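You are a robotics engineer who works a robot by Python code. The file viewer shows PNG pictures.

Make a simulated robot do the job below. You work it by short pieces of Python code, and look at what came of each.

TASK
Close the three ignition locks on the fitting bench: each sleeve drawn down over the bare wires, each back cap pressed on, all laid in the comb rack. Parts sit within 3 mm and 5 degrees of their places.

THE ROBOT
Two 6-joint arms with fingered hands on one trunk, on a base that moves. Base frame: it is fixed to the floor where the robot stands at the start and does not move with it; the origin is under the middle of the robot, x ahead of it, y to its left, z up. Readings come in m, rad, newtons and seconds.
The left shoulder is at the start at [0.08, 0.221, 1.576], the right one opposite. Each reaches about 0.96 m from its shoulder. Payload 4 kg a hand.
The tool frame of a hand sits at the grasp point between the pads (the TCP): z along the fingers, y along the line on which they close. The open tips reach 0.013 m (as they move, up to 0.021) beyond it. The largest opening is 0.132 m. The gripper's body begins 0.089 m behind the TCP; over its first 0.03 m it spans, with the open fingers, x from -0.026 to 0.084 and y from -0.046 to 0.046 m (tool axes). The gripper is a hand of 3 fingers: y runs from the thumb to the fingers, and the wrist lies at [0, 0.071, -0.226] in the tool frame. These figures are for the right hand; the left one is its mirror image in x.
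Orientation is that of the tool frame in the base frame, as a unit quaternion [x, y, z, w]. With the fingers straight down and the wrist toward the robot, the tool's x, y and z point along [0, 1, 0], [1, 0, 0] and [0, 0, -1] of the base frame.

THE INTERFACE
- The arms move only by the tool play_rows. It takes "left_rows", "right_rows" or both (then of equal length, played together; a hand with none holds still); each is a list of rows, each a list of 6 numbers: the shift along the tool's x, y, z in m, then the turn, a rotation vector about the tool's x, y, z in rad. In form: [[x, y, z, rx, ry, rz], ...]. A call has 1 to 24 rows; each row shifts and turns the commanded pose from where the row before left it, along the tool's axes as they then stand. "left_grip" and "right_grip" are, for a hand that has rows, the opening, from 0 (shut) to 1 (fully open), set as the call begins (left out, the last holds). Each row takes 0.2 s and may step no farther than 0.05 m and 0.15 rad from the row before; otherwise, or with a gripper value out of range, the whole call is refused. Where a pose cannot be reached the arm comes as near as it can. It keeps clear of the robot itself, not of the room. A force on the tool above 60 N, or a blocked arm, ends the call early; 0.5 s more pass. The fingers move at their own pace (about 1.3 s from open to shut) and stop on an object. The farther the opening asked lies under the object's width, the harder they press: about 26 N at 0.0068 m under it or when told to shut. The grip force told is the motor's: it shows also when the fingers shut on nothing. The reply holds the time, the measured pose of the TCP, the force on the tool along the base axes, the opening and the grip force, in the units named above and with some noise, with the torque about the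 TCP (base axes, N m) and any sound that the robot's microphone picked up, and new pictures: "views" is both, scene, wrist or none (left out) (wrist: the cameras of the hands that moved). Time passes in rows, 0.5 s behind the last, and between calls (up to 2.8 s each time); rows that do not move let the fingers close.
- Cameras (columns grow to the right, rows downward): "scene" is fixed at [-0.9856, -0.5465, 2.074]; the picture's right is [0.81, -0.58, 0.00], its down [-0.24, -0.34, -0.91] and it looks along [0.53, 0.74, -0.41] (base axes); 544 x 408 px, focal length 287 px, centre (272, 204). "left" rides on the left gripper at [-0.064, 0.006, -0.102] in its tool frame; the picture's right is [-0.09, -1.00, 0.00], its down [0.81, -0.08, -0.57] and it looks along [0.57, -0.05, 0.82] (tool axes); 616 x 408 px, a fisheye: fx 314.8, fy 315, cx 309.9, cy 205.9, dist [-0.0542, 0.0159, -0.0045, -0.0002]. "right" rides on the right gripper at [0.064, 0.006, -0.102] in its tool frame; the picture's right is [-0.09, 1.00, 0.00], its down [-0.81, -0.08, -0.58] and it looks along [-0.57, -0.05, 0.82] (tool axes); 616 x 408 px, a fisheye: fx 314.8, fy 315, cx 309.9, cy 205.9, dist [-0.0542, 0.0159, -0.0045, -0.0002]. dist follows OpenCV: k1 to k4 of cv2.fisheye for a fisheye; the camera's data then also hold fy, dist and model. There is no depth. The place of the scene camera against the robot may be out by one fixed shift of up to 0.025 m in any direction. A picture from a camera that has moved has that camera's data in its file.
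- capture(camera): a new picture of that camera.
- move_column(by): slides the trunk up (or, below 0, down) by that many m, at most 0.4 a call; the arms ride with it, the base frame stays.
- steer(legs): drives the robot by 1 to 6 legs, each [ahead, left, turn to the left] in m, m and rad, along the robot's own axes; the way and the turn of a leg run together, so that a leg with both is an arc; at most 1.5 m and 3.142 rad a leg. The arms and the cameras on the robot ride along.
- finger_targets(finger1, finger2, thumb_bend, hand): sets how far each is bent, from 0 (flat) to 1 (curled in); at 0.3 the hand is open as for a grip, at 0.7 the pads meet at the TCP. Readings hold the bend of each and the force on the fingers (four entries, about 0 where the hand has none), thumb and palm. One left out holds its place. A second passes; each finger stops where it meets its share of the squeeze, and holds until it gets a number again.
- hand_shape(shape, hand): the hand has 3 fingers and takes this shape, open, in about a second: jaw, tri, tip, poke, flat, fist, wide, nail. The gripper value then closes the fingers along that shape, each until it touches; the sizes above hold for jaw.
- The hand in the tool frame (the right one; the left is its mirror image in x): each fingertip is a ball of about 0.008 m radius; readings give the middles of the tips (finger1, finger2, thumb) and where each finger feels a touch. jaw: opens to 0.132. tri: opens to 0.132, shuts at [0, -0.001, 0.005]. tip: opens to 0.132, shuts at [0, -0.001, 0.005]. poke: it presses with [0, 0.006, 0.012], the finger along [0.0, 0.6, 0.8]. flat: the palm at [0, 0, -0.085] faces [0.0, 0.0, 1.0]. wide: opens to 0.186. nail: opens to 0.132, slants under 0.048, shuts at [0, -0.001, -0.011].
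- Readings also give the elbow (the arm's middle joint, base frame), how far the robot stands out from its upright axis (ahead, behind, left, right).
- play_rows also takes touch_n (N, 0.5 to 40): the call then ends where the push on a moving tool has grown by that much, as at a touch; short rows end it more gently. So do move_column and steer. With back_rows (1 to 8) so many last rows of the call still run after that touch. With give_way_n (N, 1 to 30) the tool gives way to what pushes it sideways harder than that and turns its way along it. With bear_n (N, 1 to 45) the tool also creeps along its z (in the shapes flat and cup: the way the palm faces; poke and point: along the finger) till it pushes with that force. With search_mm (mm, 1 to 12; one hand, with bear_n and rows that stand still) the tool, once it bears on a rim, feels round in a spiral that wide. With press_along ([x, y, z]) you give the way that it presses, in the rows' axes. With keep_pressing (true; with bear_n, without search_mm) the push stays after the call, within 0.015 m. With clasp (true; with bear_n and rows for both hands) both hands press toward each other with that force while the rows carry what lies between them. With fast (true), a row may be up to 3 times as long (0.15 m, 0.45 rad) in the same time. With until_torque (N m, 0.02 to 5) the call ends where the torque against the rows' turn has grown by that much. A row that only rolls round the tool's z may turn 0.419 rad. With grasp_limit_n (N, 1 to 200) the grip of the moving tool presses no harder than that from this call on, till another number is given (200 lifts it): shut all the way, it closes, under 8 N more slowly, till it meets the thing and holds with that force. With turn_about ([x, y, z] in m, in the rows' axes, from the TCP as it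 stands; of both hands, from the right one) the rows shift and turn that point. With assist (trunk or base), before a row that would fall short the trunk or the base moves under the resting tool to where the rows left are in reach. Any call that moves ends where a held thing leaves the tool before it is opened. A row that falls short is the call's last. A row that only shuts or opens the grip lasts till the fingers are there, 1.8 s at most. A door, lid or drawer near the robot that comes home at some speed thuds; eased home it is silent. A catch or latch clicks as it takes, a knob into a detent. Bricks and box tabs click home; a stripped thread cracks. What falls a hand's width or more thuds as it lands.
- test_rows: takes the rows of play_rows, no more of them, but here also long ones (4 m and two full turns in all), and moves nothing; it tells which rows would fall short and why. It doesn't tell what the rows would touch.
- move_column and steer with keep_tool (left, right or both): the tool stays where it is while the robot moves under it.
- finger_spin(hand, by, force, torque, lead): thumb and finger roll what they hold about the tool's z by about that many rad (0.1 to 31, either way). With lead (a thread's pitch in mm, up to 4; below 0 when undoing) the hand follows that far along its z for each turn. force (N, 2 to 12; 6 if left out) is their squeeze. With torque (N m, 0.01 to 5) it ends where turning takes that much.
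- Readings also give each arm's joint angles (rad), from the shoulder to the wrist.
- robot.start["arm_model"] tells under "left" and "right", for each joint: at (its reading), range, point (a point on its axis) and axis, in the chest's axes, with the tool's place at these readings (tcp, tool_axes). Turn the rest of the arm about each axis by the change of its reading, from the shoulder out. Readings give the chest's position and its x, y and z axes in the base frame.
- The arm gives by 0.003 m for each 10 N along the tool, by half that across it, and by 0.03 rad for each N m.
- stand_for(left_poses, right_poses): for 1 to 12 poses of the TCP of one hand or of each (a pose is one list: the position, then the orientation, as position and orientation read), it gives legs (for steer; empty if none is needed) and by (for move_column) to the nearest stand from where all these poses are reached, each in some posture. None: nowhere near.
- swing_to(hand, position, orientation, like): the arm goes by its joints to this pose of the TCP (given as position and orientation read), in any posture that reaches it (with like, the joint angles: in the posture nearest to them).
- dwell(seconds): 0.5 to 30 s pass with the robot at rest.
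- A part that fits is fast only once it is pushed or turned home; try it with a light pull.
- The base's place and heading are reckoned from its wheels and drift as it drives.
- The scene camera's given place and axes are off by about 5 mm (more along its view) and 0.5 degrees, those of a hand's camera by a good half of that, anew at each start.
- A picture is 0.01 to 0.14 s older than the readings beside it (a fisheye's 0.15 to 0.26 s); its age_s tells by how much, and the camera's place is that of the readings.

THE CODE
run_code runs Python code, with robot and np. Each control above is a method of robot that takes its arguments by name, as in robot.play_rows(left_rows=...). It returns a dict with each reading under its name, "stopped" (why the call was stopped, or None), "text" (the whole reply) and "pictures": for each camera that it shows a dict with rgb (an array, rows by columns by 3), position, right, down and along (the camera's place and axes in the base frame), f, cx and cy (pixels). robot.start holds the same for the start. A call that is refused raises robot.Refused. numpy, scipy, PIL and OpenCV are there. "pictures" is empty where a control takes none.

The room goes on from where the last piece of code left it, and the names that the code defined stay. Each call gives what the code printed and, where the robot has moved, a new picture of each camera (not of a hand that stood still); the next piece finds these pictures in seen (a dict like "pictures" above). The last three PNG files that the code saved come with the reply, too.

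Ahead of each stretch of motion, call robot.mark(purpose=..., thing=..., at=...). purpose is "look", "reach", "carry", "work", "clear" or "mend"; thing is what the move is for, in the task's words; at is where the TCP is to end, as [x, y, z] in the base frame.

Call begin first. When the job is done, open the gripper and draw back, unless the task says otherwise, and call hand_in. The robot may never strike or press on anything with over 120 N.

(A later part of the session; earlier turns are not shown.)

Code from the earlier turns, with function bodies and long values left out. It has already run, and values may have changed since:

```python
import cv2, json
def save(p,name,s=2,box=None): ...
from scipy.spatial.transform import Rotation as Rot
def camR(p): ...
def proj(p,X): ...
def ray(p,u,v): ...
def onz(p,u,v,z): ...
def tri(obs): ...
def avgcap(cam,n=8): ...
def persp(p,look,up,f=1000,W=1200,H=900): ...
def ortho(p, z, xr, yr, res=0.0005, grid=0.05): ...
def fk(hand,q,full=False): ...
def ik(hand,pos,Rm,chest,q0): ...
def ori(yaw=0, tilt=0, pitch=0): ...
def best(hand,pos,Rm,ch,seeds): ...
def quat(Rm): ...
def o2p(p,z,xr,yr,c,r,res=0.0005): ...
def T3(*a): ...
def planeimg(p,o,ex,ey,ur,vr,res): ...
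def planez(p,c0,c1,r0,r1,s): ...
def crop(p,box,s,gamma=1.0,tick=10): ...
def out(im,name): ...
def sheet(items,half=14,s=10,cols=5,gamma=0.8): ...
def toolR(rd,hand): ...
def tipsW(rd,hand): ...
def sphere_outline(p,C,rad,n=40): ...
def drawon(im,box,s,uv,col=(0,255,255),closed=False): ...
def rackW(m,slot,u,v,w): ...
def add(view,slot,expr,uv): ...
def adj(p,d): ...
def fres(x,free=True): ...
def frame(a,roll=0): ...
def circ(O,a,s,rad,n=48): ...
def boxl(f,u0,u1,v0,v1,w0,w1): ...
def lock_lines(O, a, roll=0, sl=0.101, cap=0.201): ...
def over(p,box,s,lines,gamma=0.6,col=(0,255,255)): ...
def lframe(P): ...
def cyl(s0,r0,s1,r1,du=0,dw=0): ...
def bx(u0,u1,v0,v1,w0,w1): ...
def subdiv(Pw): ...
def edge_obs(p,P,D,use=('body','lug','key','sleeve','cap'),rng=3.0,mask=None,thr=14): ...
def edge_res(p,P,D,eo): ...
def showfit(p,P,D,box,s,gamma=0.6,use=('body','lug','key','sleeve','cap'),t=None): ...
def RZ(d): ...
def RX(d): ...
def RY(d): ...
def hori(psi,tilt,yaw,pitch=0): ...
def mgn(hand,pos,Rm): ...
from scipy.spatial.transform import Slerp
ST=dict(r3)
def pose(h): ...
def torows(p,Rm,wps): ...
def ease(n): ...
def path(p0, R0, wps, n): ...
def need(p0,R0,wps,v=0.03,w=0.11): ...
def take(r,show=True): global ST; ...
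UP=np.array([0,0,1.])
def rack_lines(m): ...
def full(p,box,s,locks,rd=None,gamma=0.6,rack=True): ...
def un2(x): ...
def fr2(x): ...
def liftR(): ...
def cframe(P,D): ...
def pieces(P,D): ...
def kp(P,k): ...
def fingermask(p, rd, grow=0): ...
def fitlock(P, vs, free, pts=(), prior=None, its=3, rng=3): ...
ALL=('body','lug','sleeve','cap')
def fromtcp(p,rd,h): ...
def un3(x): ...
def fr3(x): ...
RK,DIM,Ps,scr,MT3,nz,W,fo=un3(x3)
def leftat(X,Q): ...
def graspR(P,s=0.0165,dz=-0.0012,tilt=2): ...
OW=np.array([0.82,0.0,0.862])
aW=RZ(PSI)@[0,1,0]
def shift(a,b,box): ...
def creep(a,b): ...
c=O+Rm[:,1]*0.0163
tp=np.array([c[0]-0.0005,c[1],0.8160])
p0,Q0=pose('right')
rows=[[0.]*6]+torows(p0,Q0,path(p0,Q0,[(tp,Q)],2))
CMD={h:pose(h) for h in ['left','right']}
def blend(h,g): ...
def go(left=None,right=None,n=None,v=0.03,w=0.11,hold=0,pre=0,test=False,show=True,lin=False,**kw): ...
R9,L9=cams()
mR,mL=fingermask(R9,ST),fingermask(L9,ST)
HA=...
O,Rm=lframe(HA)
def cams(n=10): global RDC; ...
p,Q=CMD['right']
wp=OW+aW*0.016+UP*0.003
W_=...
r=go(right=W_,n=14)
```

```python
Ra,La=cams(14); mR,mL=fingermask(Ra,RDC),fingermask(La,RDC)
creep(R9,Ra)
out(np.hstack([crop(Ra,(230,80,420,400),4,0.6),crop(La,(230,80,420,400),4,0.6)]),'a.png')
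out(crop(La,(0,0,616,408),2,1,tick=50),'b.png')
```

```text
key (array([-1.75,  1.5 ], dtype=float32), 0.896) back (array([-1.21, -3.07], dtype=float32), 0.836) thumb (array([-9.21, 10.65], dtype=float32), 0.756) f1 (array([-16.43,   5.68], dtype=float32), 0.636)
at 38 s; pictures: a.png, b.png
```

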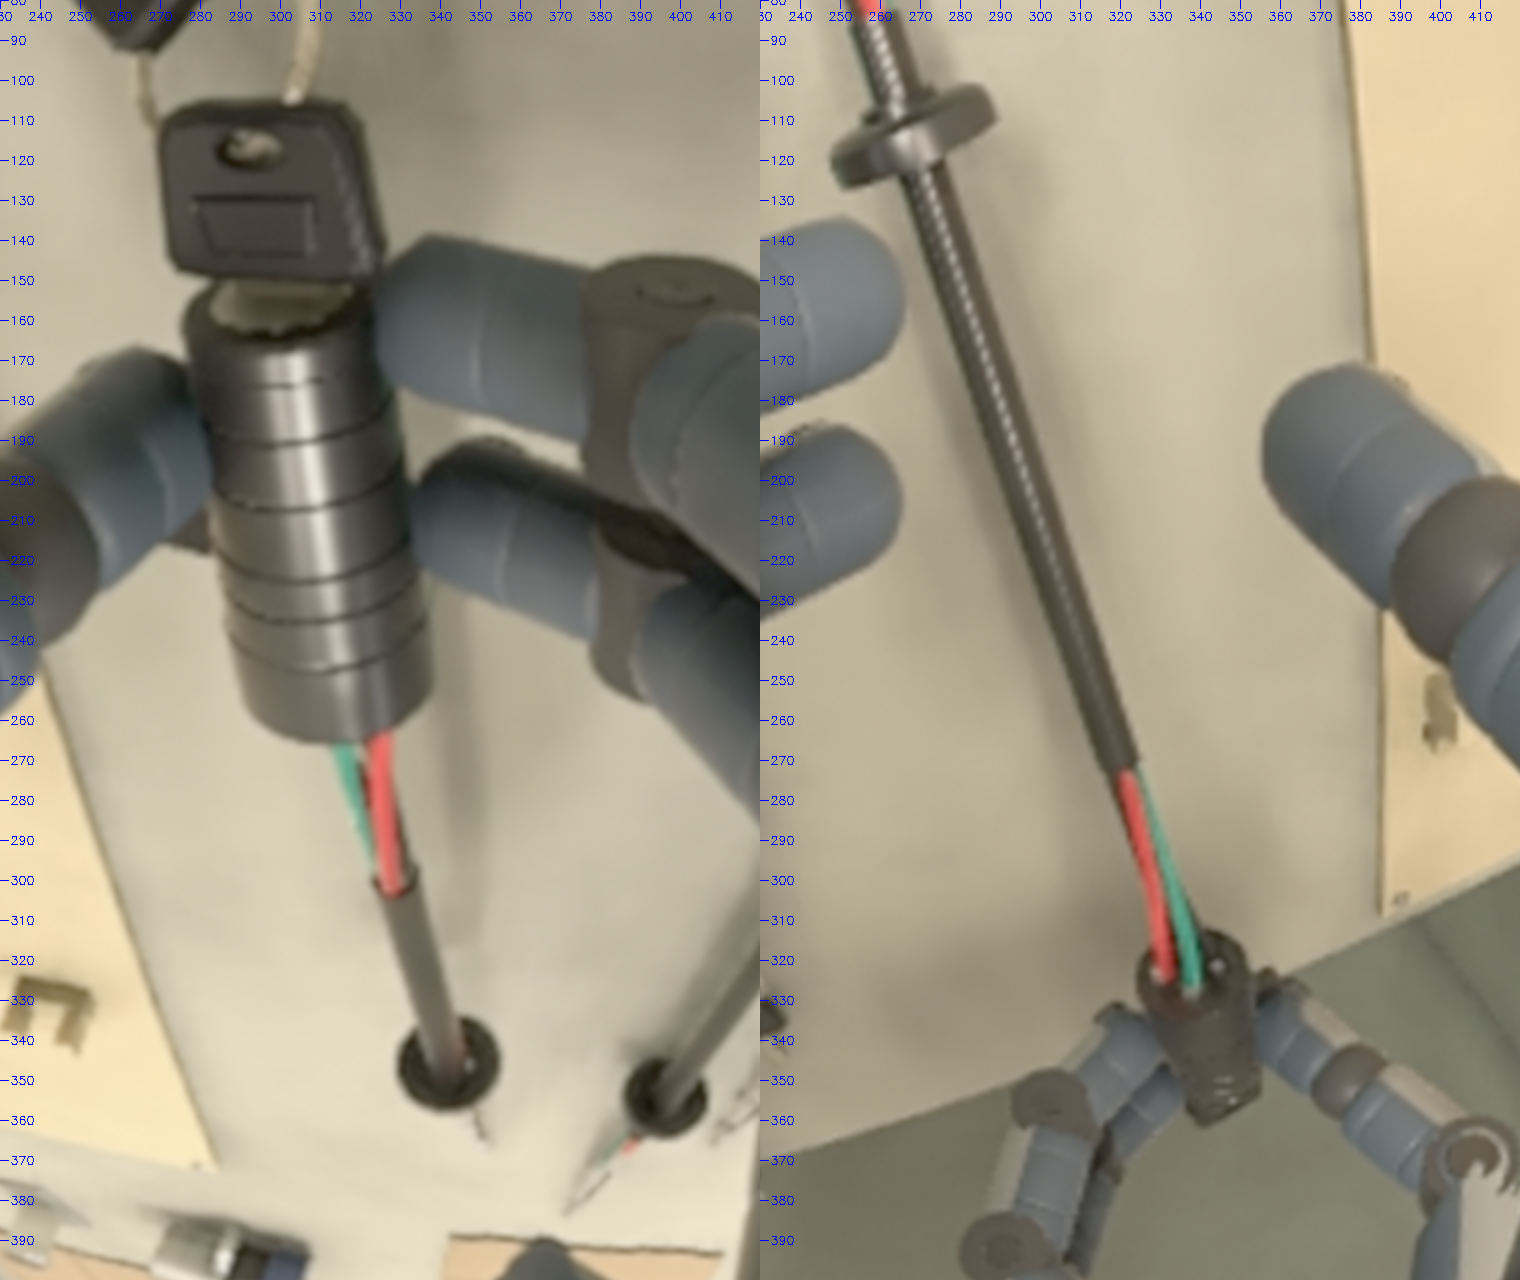

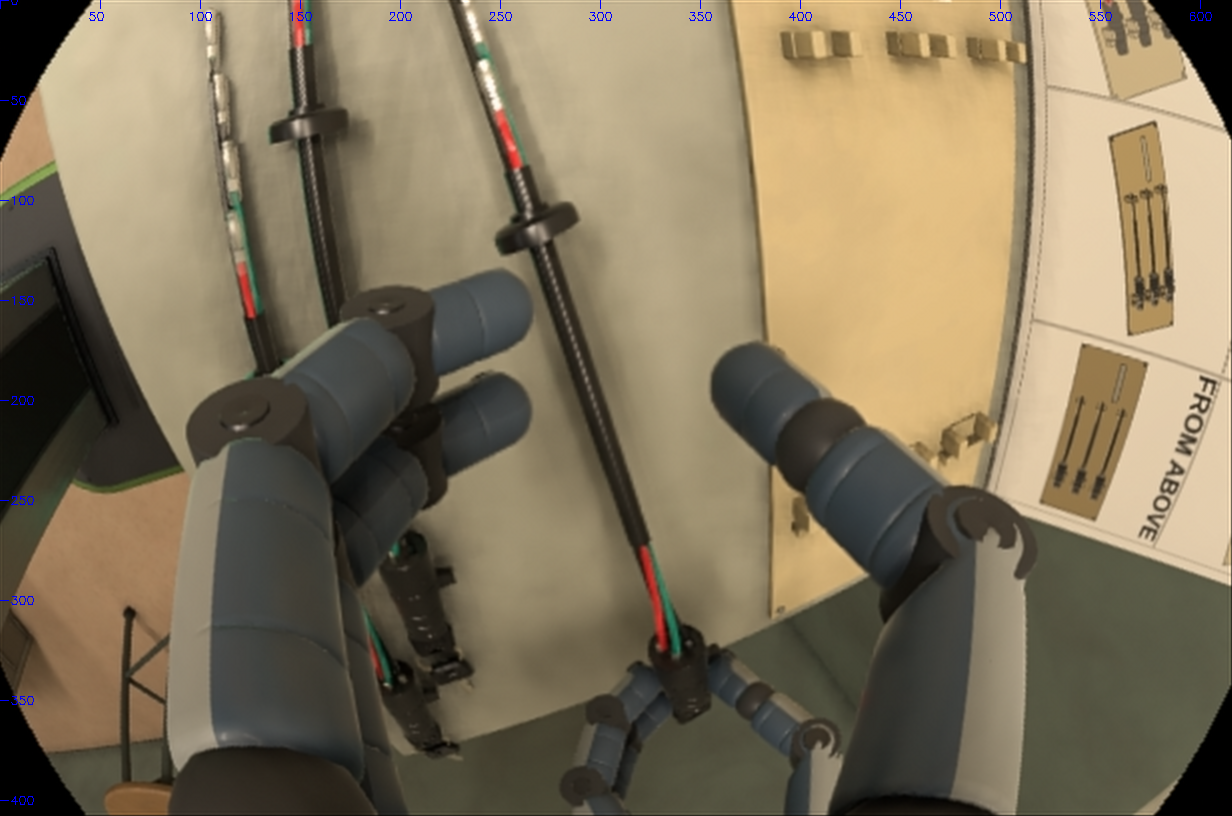

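```python
G=dict(x=0.82,y=0.001,z=0.862,yaw=np.radians(8),pitch=0,roll=-0.05,sl=0.101,cap=0.201,by=0,bp=-0.2)
HA=fitlock(G,[(Ra,('body','sleeve','cap'),mR),(La,ALL,mL)],['x','y','z','yaw','pitch','roll','by','bp','cap','sl'],
  pts=[(Ra,'front',300,157.5),(La,'back',338,323),(Ra,'sf',328.3,299.5),(La,'sf',321.3,272.3),(Ra,'cap',342,345.5),(La,'cap',268.5,114),(La,'sb',259,84.5),(La,'lug',358.5,324)])
O,Rm=lframe(HA); print('tips in lock frame',(tipsW(RDC,'right')-O)@Rm)
out(np.hstack([full(Ra,(230,80,420,400),4,[HA],RDC),full(La,(230,80,420,400),4,[HA],RDC)]),'a.png')
def cabl(P,s):
    Oc,Rc=cframe(P,DIM); return Oc+Rc[:,1]*s
def cang(P):
    a=cframe(P,DIM)[1][:,1]; return np.degrees(np.arctan2(-a[0],a[1])),np.degrees(np.arcsin(a[2]))
print(cabl(HA,0.188),cabl(HA,0.31),cang(HA))
for h,s,t in [(0.188,0.188,-5),(0.05,0.05,-20),(0.05,0.05,-14)]:
    X=cabl(HA,s) if s>0.1 else O+Rm[:,1]*0.0475
    tl=leftat(X,hori(np.degrees(HA['yaw']),t,-18,20)); print(mgn('left',*tl))
    print(robot.test_rows(left_rows=torows(*CMD['left'],[tl]))['text'])
```

```text
{'x': 0.8215, 'y': 0.0014, 'z': 0.8637, 'yaw': 6.7, 'pitch': -1.3, 'roll': -12.2, 'sl': 0.1003, 'cap': 0.2064, 'by': -1.2, 'bp': -10.1} rms 0.50 [159, 189]
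tips in lock frame [[-0.0134  0.003  -0.0082]
 [-0.0153  0.0274 -0.0089]
 [ 0.0167  0.0152  0.0028]]
[0.7975 0.185  0.8345] [0.7814 0.3035 0.8102] (np.float64(7.719698099034173), np.float64(-11.461011326440925))
0.15354940482981494
every row is in reach
left fingertips at the last pose, as now bent (base frame): [[0.777, 0.207, 0.827], [0.772, 0.184, 0.826], [0.822, 0.185, 0.846]]
0.4333041617460123
every row is in reach
left fingertips at the last pose, as now bent (base frame): [[0.798, 0.07, 0.849], [0.791, 0.047, 0.854], [0.84, 0.049, 0.874]]
0.506672174639379
every row is in reach
left fingertips at the last pose, as now bent (base frame): [[0.797, 0.07, 0.851], [0.791, 0.047, 0.854], [0.84, 0.049, 0.874]]
at 38 s; pictures: scene, a.png
```

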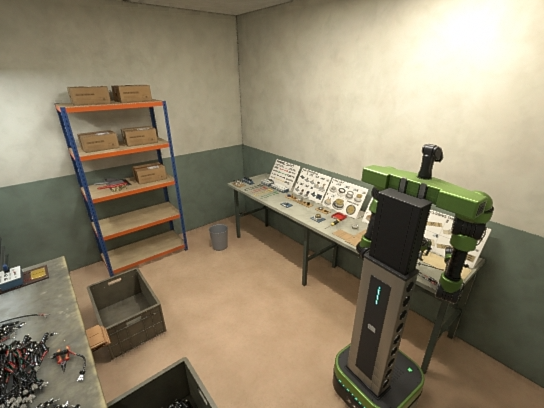

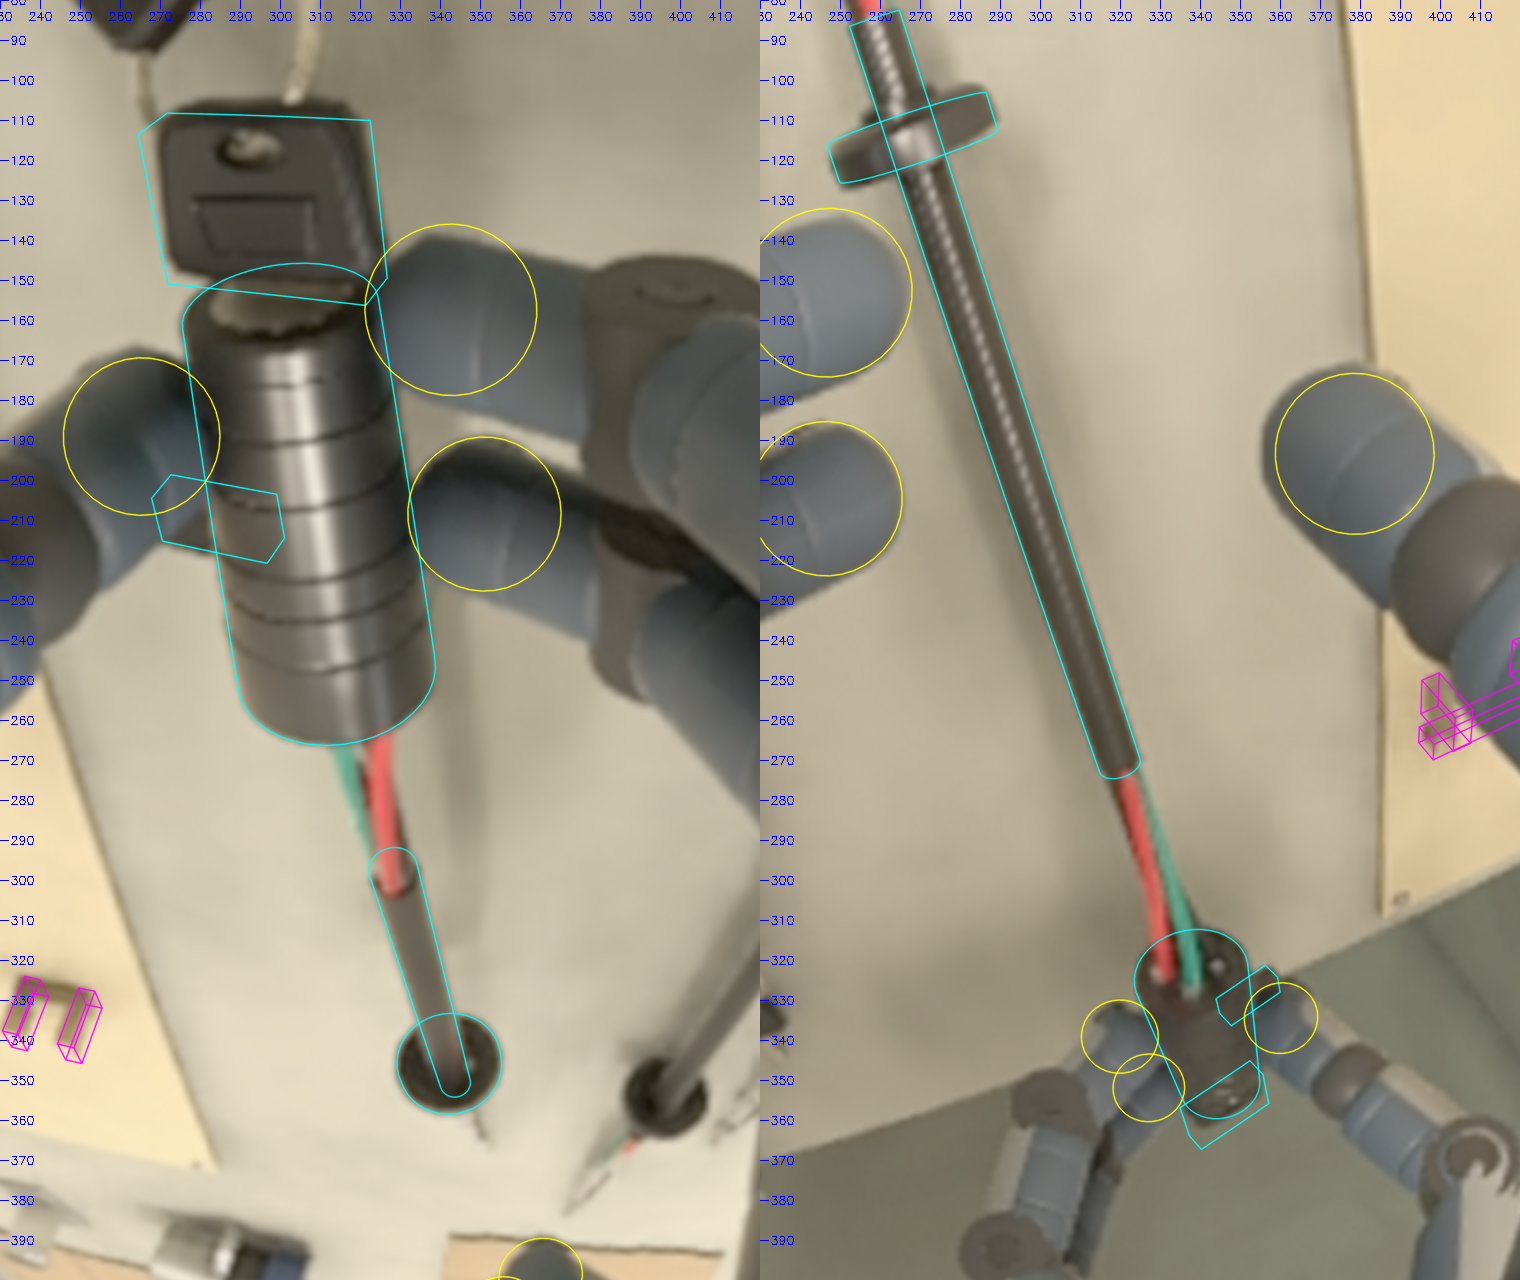

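```python
PAIR=np.array([0.006,0.0,0.0047])
def frameL(P,tilt,yaw=-18,pitch=20): return hori(cang(P)[0],tilt,yaw,pitch)
QL=frameL(HA,-3); tl=leftat(cabl(HA,0.190),QL); print(mgn('left',*tl))
robot.mark(purpose='reach',thing='sleeve',at=tl[0].tolist())
r=go(left=[tl],n=6,left_grip=0.36,grasp_limit_n=10)
Ra,La=cams(10); mR,mL=fingermask(Ra,RDC),fingermask(La,RDC)
H2=fitlock(HA,[(Ra,('body','sleeve','cap'),mR),(La,('sleeve','cap'),mL)],['by','bp','cap'],rng=5)
Oc,Rc=cframe(H2,DIM); Bm=RZ(cang(H2)[0])@RX(cang(H2)[1])@RY(-20); print('left tips in cable frame',(tipsW(RDC,'left')-Oc)@Bm)
out(np.hstack([full(Ra,(230,220,420,408),4,[H2],RDC),full(La,(200,100,430,288),4,[H2],RDC)]),'a.png')
```

```text
0.2354160053386618
t 39.9 stopped: None ["left joints allow a turn about the tool's z of: [0.0, -2.269]"]
  left [0.795, 0.1945, 0.8387] F [-0.4, 0.4, -1.3] T [0.03, 0.0, -0.03] gap 0.0466 grip 0.1 ff [0.0, 0.0, 0.1, 0.1, 0.1, 0.0] bend [0.55, 0.55, 0.56]
  right [0.8167, 0.0166, 0.8637] F [0.4, 0.4, -0.7] T [-0.07, -0.01, -0.01] gap 0.0188 grip 10.7 ff [5.6, 5.1, 0.0, 0.0, 10.9, 0.1] bend [0.67, 0.66, 0.67]
  err left [-1.6  1.6 -0.1] [-0.11  0.21 -0.25]
{'x': 0.8215, 'y': 0.0014, 'z': 0.8637, 'yaw': 6.7, 'pitch': -1.3, 'roll': -12.2, 'sl': 0.1003, 'cap': 0.2083, 'by': -1.7, 'bp': -10.1} rms 0.76 [174, 199]
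left tips in cable frame [[-0.0244  0.2187  0.0031]
 [-0.0331  0.1957 -0.0001]
 [ 0.0313  0.1832  0.0001]]
at 40 s; pictures: scene, left, a.png
```

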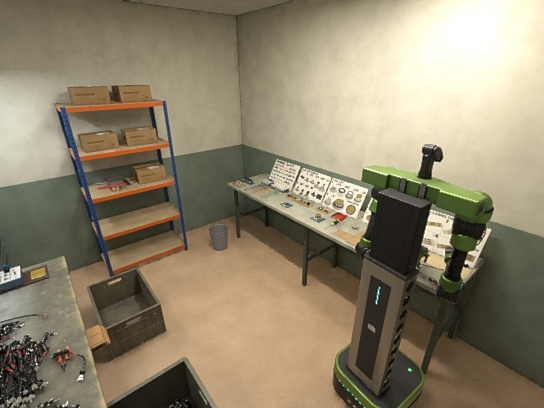

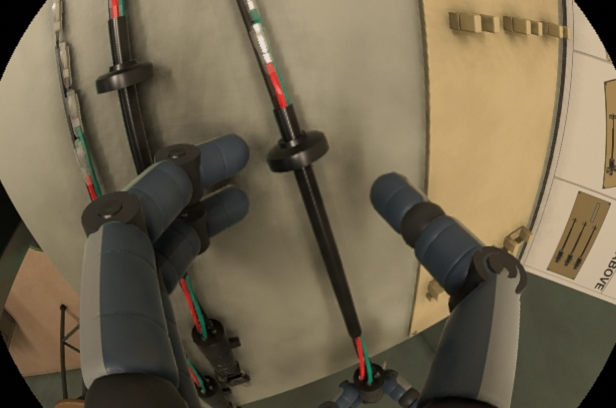

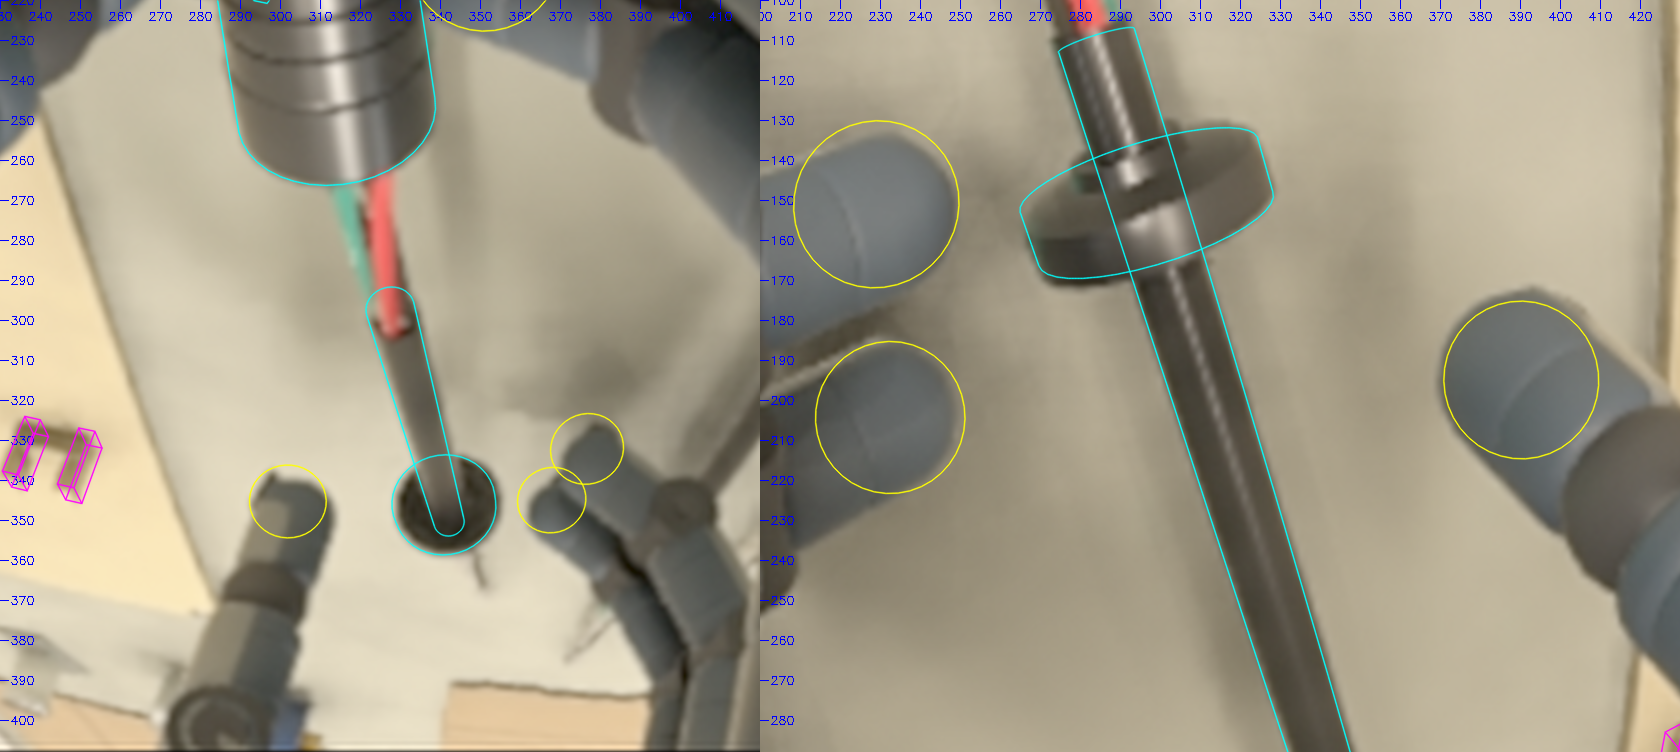

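```python
Ra,La=cams(24)
t=full(Ra,(280,310,410,385),11,[H2],RDC,gamma=0.7,rack=False)
box=(280,310,410,385)
X=cabl(H2,0.1895); u,v=proj(Ra,X); cv2.drawMarker(t,(int((u-280)*11),int((v-310)*11)),(255,0,0),cv2.MARKER_CROSS,20,2)
print(u,v,[proj(Ra,C) for C in tipsW(RDC,'left')],[proj(fromtcp(Ra,ST,'right'),C) for C in tipsW(ST,'left')])
out(t,'a.png')
out(np.hstack([full(Ra,(60,120,210,200),5,[],None),full(fromtcp(Ra,ST,'right'),(60,120,210,200),5,[],None)]),'b.png')
out(np.hstack([full(La,(435,0,585,50),5,[],None),full(fromtcp(La,ST,'left'),(435,0,585,50),5,[],None)]),'c.png')
```

```text
339.1362634350018 339.56311368086415 [array([367.8134, 344.9235]), array([376.654 , 332.1324]), array([301.8419, 345.2659])] [array([367.8544, 345.5326]), array([376.7788, 332.9042]), array([302.1026, 346.1376])]
at 40 s; pictures: a.png, b.png, c.png
```

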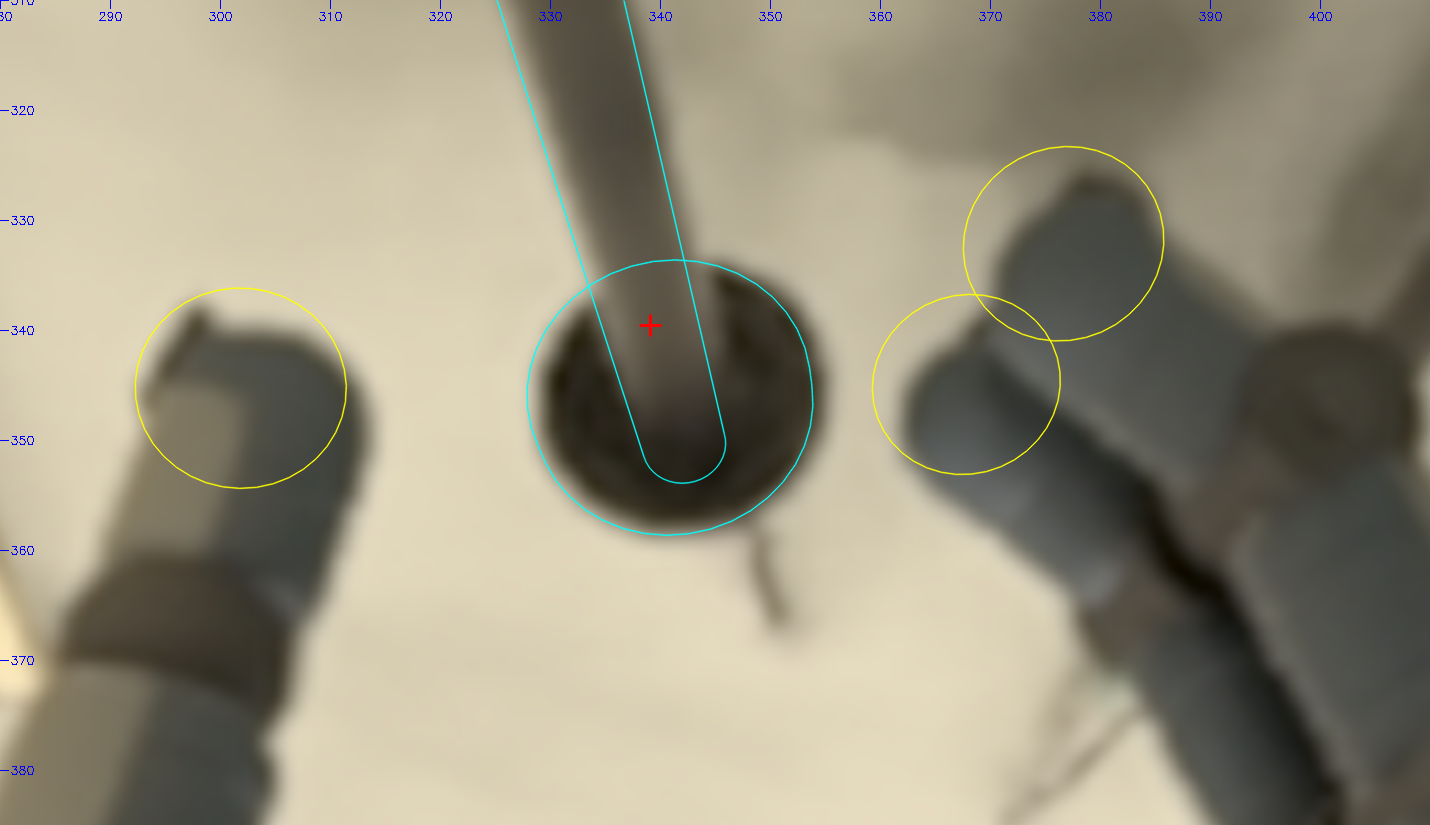

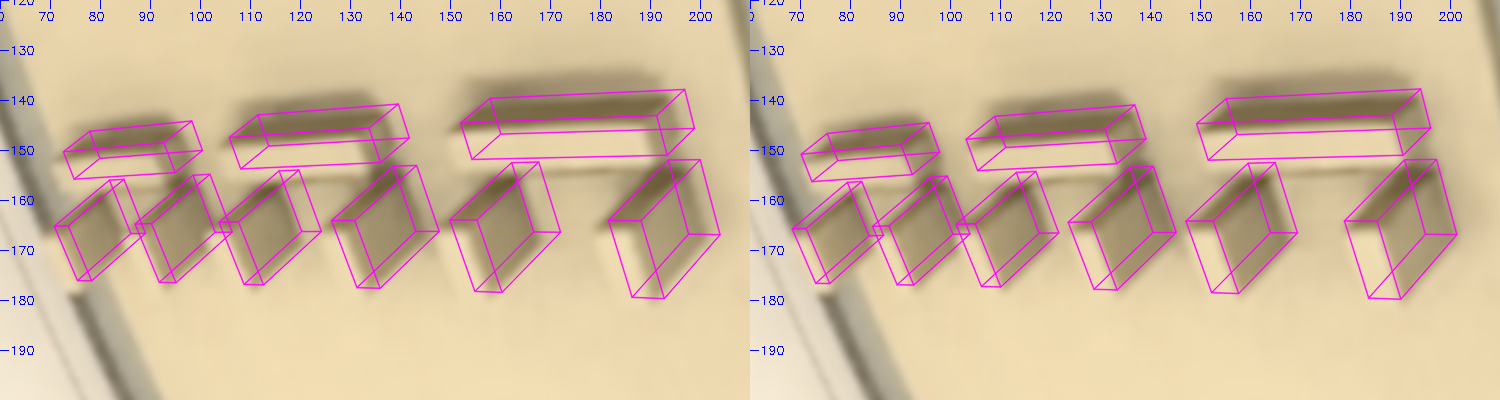

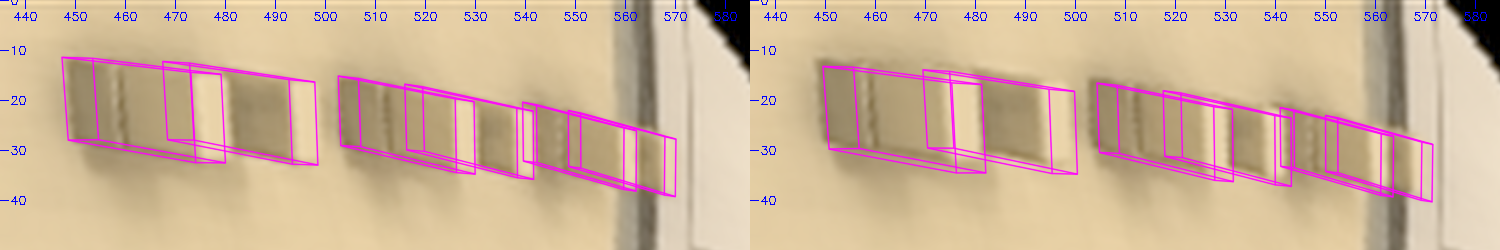

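```python
p,Q=CMD['left']
r=go(left=[(p+Q[:,2]*0.003+np.array([0.0007,0,0]),Q)],n=1)
r=take(robot.finger_targets(finger2=0.72,thumb_bend=0.72,hand='left')); print(r['left_fingertips'])
def midrd():
    rd={}
    for h in ['left','right']:
        p,Q=CMD[h]; pm,Qm=pose(h)
        rd[h+'_position']=(p+pm)/2; rd[h+'_orientation']=quat(Slerp([0,1],Rot.from_matrix([Q,Qm]))(0.6).as_matrix()); rd[h+'_fingertips']=ST[h+'_fingertips']
    return rd
def cams(n=10):
    global RDC; RDC=midrd()
    return fromtcp(avgcap('right',n),RDC,'right'),fromtcp(avgcap('left',n),RDC,'left')
Ra,La=cams(12)
out(np.hstack([crop(Ra,(280,290,410,400),6,0.6),crop(La,(220,130,380,240),6,0.6)]),'a.png')
```

```text
t 40.6 stopped: None ["left joints allow a turn about the tool's z of: [0.0, -2.269]"]
  left [0.7974, 0.1932, 0.8361] F [-0.1, 0.5, -0.4] T [0.0, -0.03, 0.02] gap 0.0466 grip 0.0 ff [0.1, 0.0, 0.0, 0.0, 0.0, 0.0] bend [0.55, 0.55, 0.56]
  right [0.8168, 0.0166, 0.8636] F [-0.5, 0.2, -0.6] T [-0.03, -0.01, 0.01] gap 0.0188 grip 10.9 ff [5.6, 5.0, 0.1, 0.1, 10.9, 0.0] bend [0.67, 0.66, 0.67]
  err left [-0.7  0.   0.1] [-0.17  0.1  -0.22]
t 42.0 stopped: None []
  left [0.7972, 0.1935, 0.8359] F [-0.1, 0.0, 0.2] T [0.0, 0.02, 0.02] gap 0.0281 grip 0.1 ff [0.1, 0.1, 0.0, 0.0, 0.2, 0.0] bend [0.55, 0.67, 0.69]
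  right [0.8167, 0.0166, 0.8637] F [1.5, 0.3, 0.0] T [-0.05, -0.04, -0.02] gap 0.0188 grip 10.9 ff [5.6, 5.1, 0.0, 0.0, 10.9, 0.0] bend [0.67, 0.66, 0.67]
[[-0.012, 0.0319, 0.0061], [0.0109, 0.0127, 0.0046], [-0.0001, -0.011, 0.0043]]
at 42 s; pictures: scene, left, a.png
```

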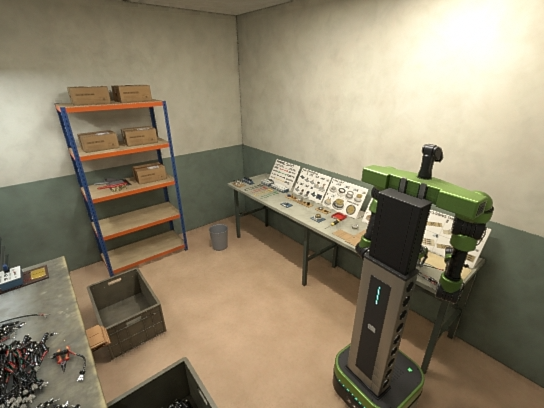

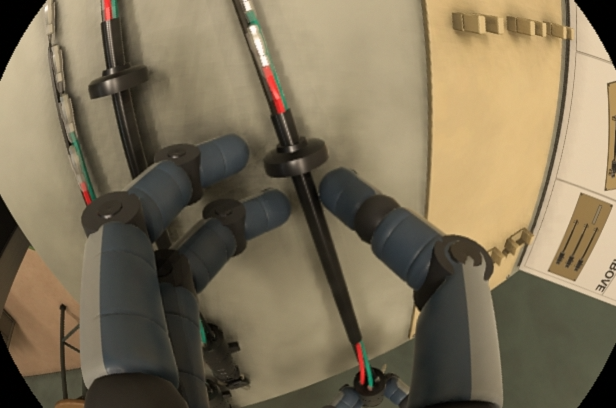

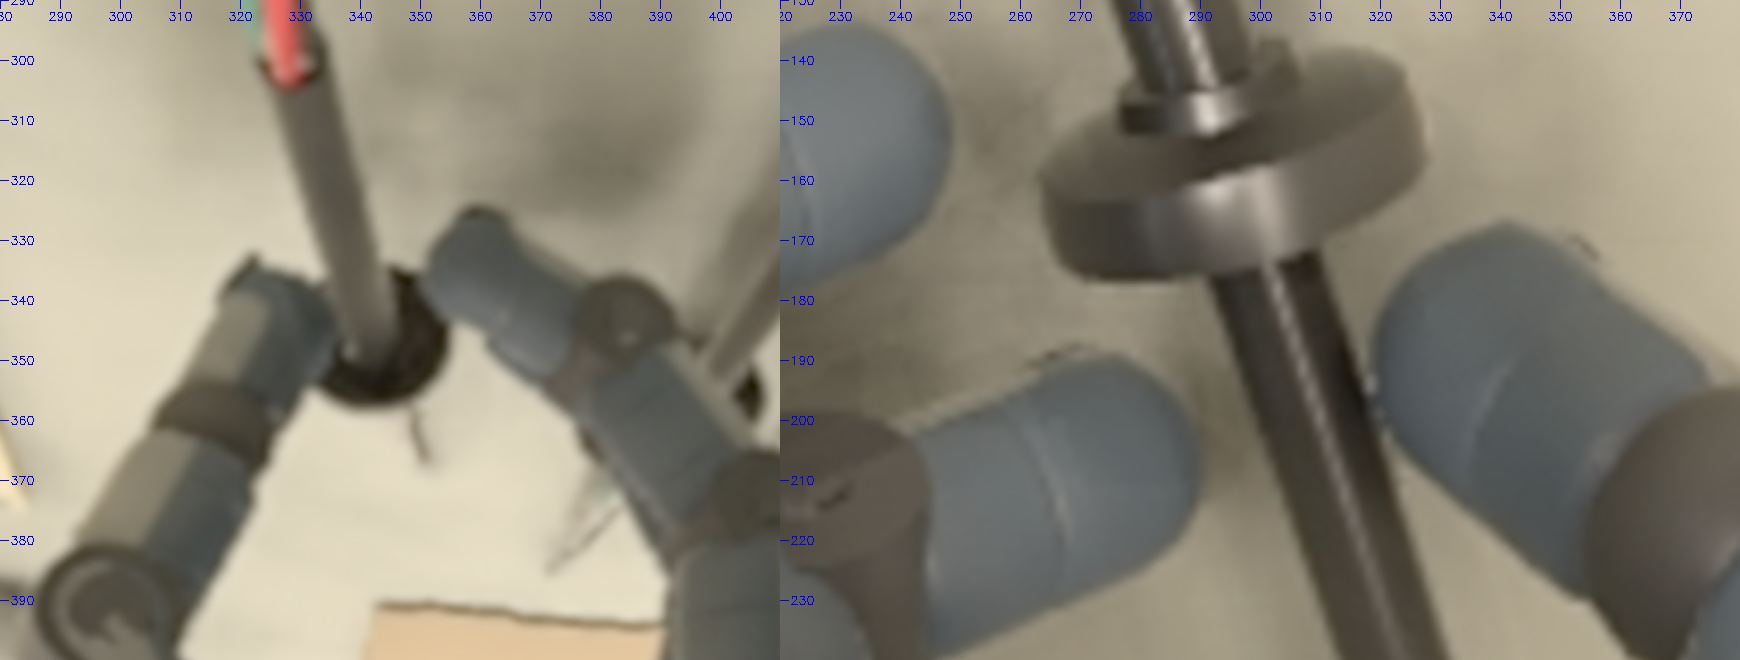

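```python
r=take(robot.dwell(seconds=0.5)); print(r['left_fingertips'])
Ra,La=cams(12)
out(np.hstack([crop(Ra,(280,290,410,400),6,0.6),crop(La,(220,130,380,240),6,0.6)]),'a.png')
```

```text
t 42.6 stopped: None []
  left [0.7972, 0.1934, 0.8359] F [0.3, -0.5, -0.1] T [-0.02, -0.01, -0.02] gap 0.0248 grip 3.4 ff [0.0, 3.5, 0.0, 0.0, 3.9, 0.1] bend [0.55, 0.68, 0.73]
  right [0.8167, 0.0166, 0.8637] F [0.6, 0.5, -1.3] T [-0.01, -0.02, -0.01] gap 0.0188 grip 10.7 ff [5.6, 5.0, 0.0, 0.1, 10.8, 0.1] bend [0.67, 0.66, 0.67]
[[-0.012, 0.0319, 0.0061], [0.0117, 0.0111, 0.0052], [-0.0003, -0.0059, 0.0031]]
at 43 s; pictures: scene, a.png
```

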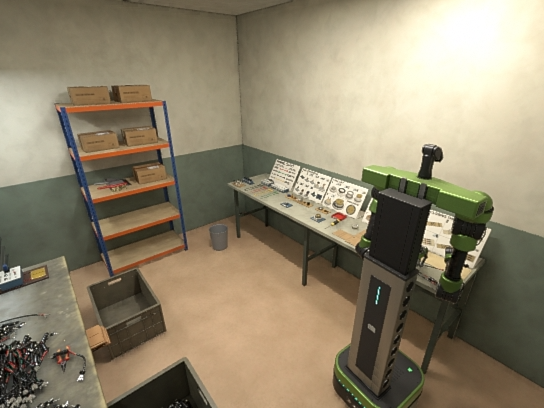

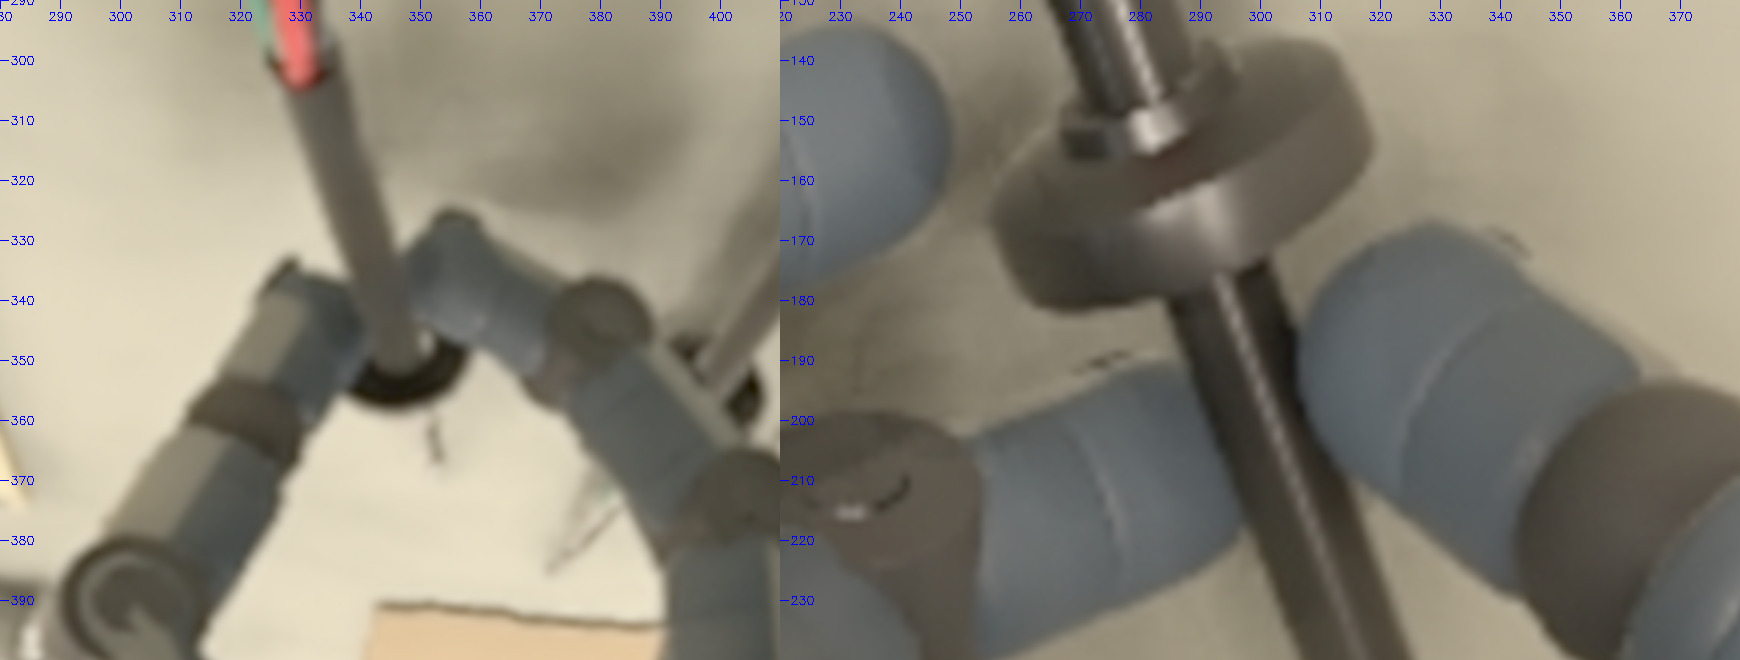

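```python
mR,mL=fingermask(Ra,RDC),fingermask(La,RDC)
H2=fitlock(H2,[(Ra,('body','sleeve'),mR)],['x','y','z','by','bp'],rng=5,prior=dict(x=0.001,y=0.001,z=0.001))
tp=tipsW(RDC,'left'); pc=(tp[1]+tp[2])/2; piv=kp(H2,'back'); d=(piv-pc); print(np.linalg.norm(d),pc,cabl(H2,0.1895)); d=-cframe(H2,DIM)[1][:,1]
p,Q=CMD['left']; end=p+d*0.060+UP*0.001
robot.mark(purpose='work',thing='sleeve',at=end.tolist())
r=go(left=[(p+(end-p)*k/12,Q) for k in range(1,13)],lin=True,touch_n=5,grasp_limit_n=20)
print('moved',(pose('left')[0]-p)@d)
Ra,La=cams(12)
out(np.hstack([crop(Ra,(240,180,420,400),4,0.6),crop(La,(220,100,440,320),4,0.6)]),'a.png')
```

```text
{'x': 0.8208, 'y': 0.0008, 'z': 0.864, 'yaw': 6.7, 'pitch': -1.3, 'roll': -12.2, 'sl': 0.1003, 'cap': 0.2083, 'by': -1.7, 'bp': -12.5} rms 0.39 [121]
0.14606484434474304 [0.7956 0.1881 0.8309] [0.7967 0.1845 0.8286]
t 44.0 stopped: stopped in row 5 (left hand): the held thing left the tool; the commanded pose is now the measured one ["left joints allow a turn about the tool's z of: [0.0, -2.269]", 'stopped in row 5 (left hand): the held thing left the tool; the commanded pose is now the measured one']
  left [0.7992, 0.179, 0.8388] F [0.3, 0.1, 0.0] T [0.0, 0.01, -0.02] gap 0.0248 grip 0.2 ff [0.0, 0.1, 0.0, 0.0, 0.2, 0.0] bend [0.55, 0.71, 0.72]
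  right [0.8166, 0.0167, 0.8637] F [-0.7, -0.3, -0.5] T [-0.02, 0.0, -0.01] gap 0.0188 grip 11.0 ff [5.5, 5.2, 0.0, 0.0, 10.9, 0.0] bend [0.67, 0.66, 0.67]
  err left [ -6.6  43.5 -12.6] [-0.21  0.17 -0.19]
moved 0.014471763954203215
at 44 s; pictures: scene, left, a.png
```

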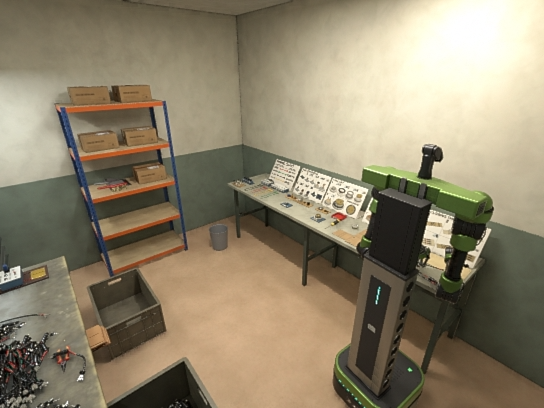

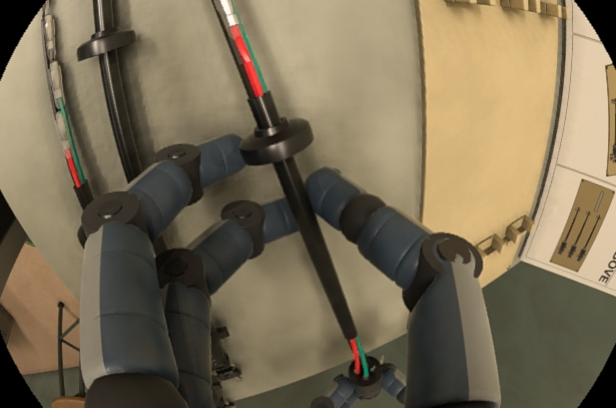

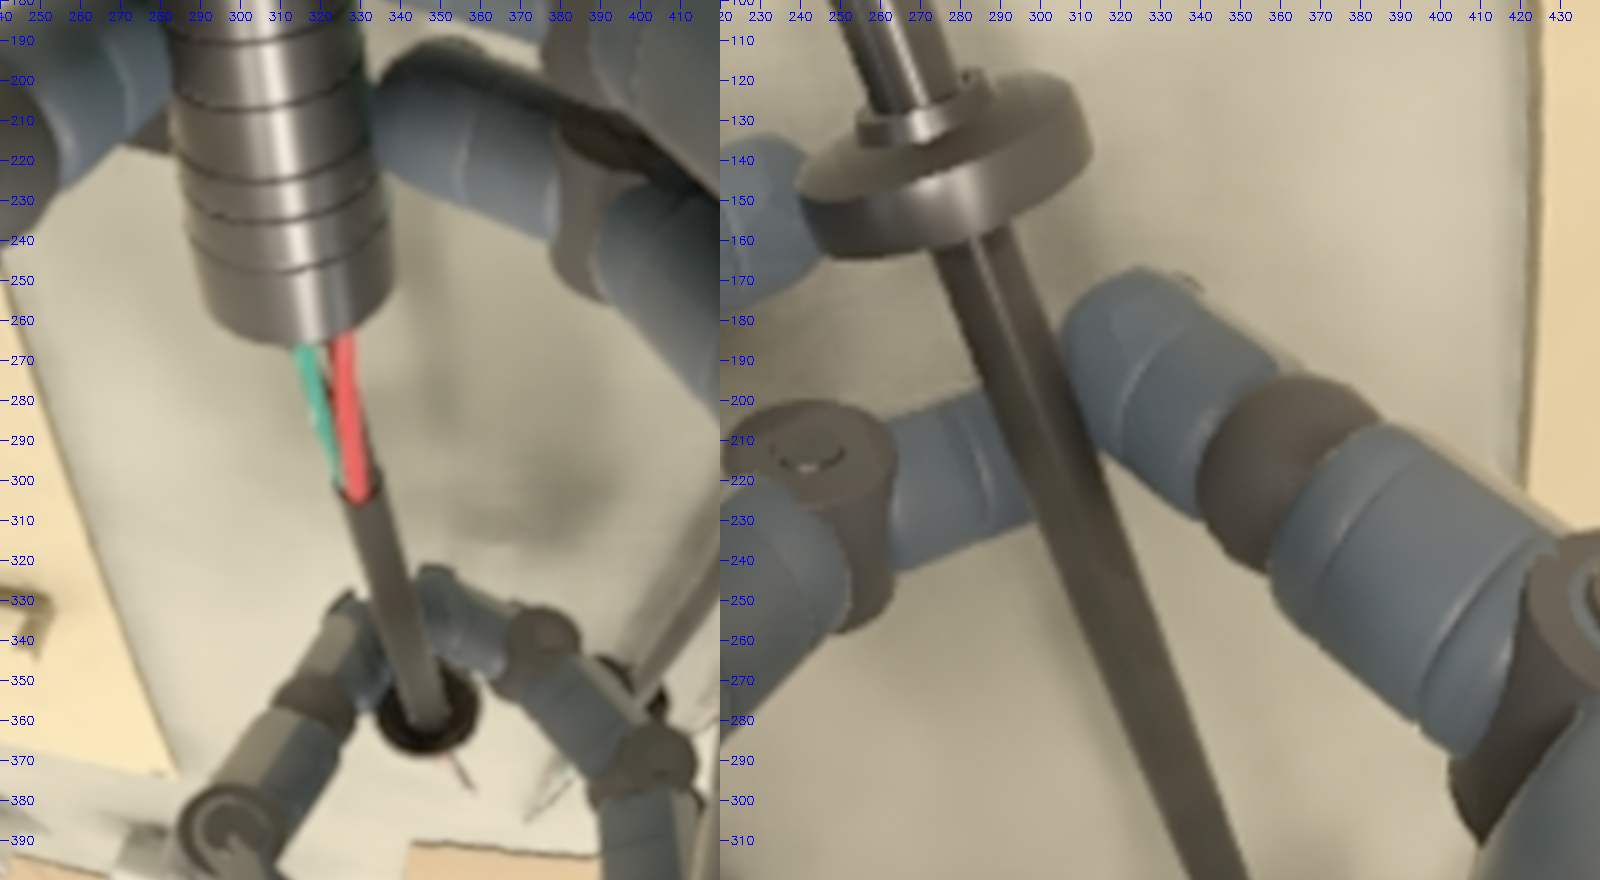

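```python
r=ST; Ra,La=cams(16); mR,mL=fingermask(Ra,RDC),fingermask(La,RDC)
out(np.hstack([crop(Ra,(305,280,375,385),9,0.6),crop(La,(320,300,420,405),9,0.6)]),'b.png')
H3=fitlock(dict(H2,bp=-0.15,cap=0.2,sl=0.095),[(Ra,('sleeve','cap'),None),(La,('sleeve','cap'),None)],['by','bp','cap','sl'],pts=[(Ra,'sf',329,300.5),(La,'sf',354.5,336),(Ra,'cap',347,357),(La,'cap',276,142),(La,'sb',259,97)])
Oc,Rc=cframe(H3,DIM); Bm=RZ(cang(H3)[0])@RX(cang(H3)[1])@RY(-20); print('left tips in cable frame',(tipsW(RDC,'left')-Oc)@Bm, r['left_fingertips'])
out(np.hstack([full(Ra,(260,220,400,400),5,[H3],RDC),full(La,(220,80,440,405),3,[H3],RDC)[:900]]),'a.png')
```

```text
{'x': 0.8208, 'y': 0.0008, 'z': 0.864, 'yaw': 6.7, 'pitch': -1.3, 'roll': -12.2, 'sl': 0.0963, 'cap': 0.2047, 'by': 1.4, 'bp': -6.7} rms 0.79 [57, 219]
left tips in cable frame [[-0.0218  0.205  -0.0126]
 [-0.0071  0.1728 -0.0116]
 [ 0.0087  0.1797 -0.0112]] [[-0.012, 0.0319, 0.0061], [0.0121, 0.0061, 0.0032], [-0.0003, -0.0059, 0.0031]]
at 44 s; pictures: b.png, a.png
```

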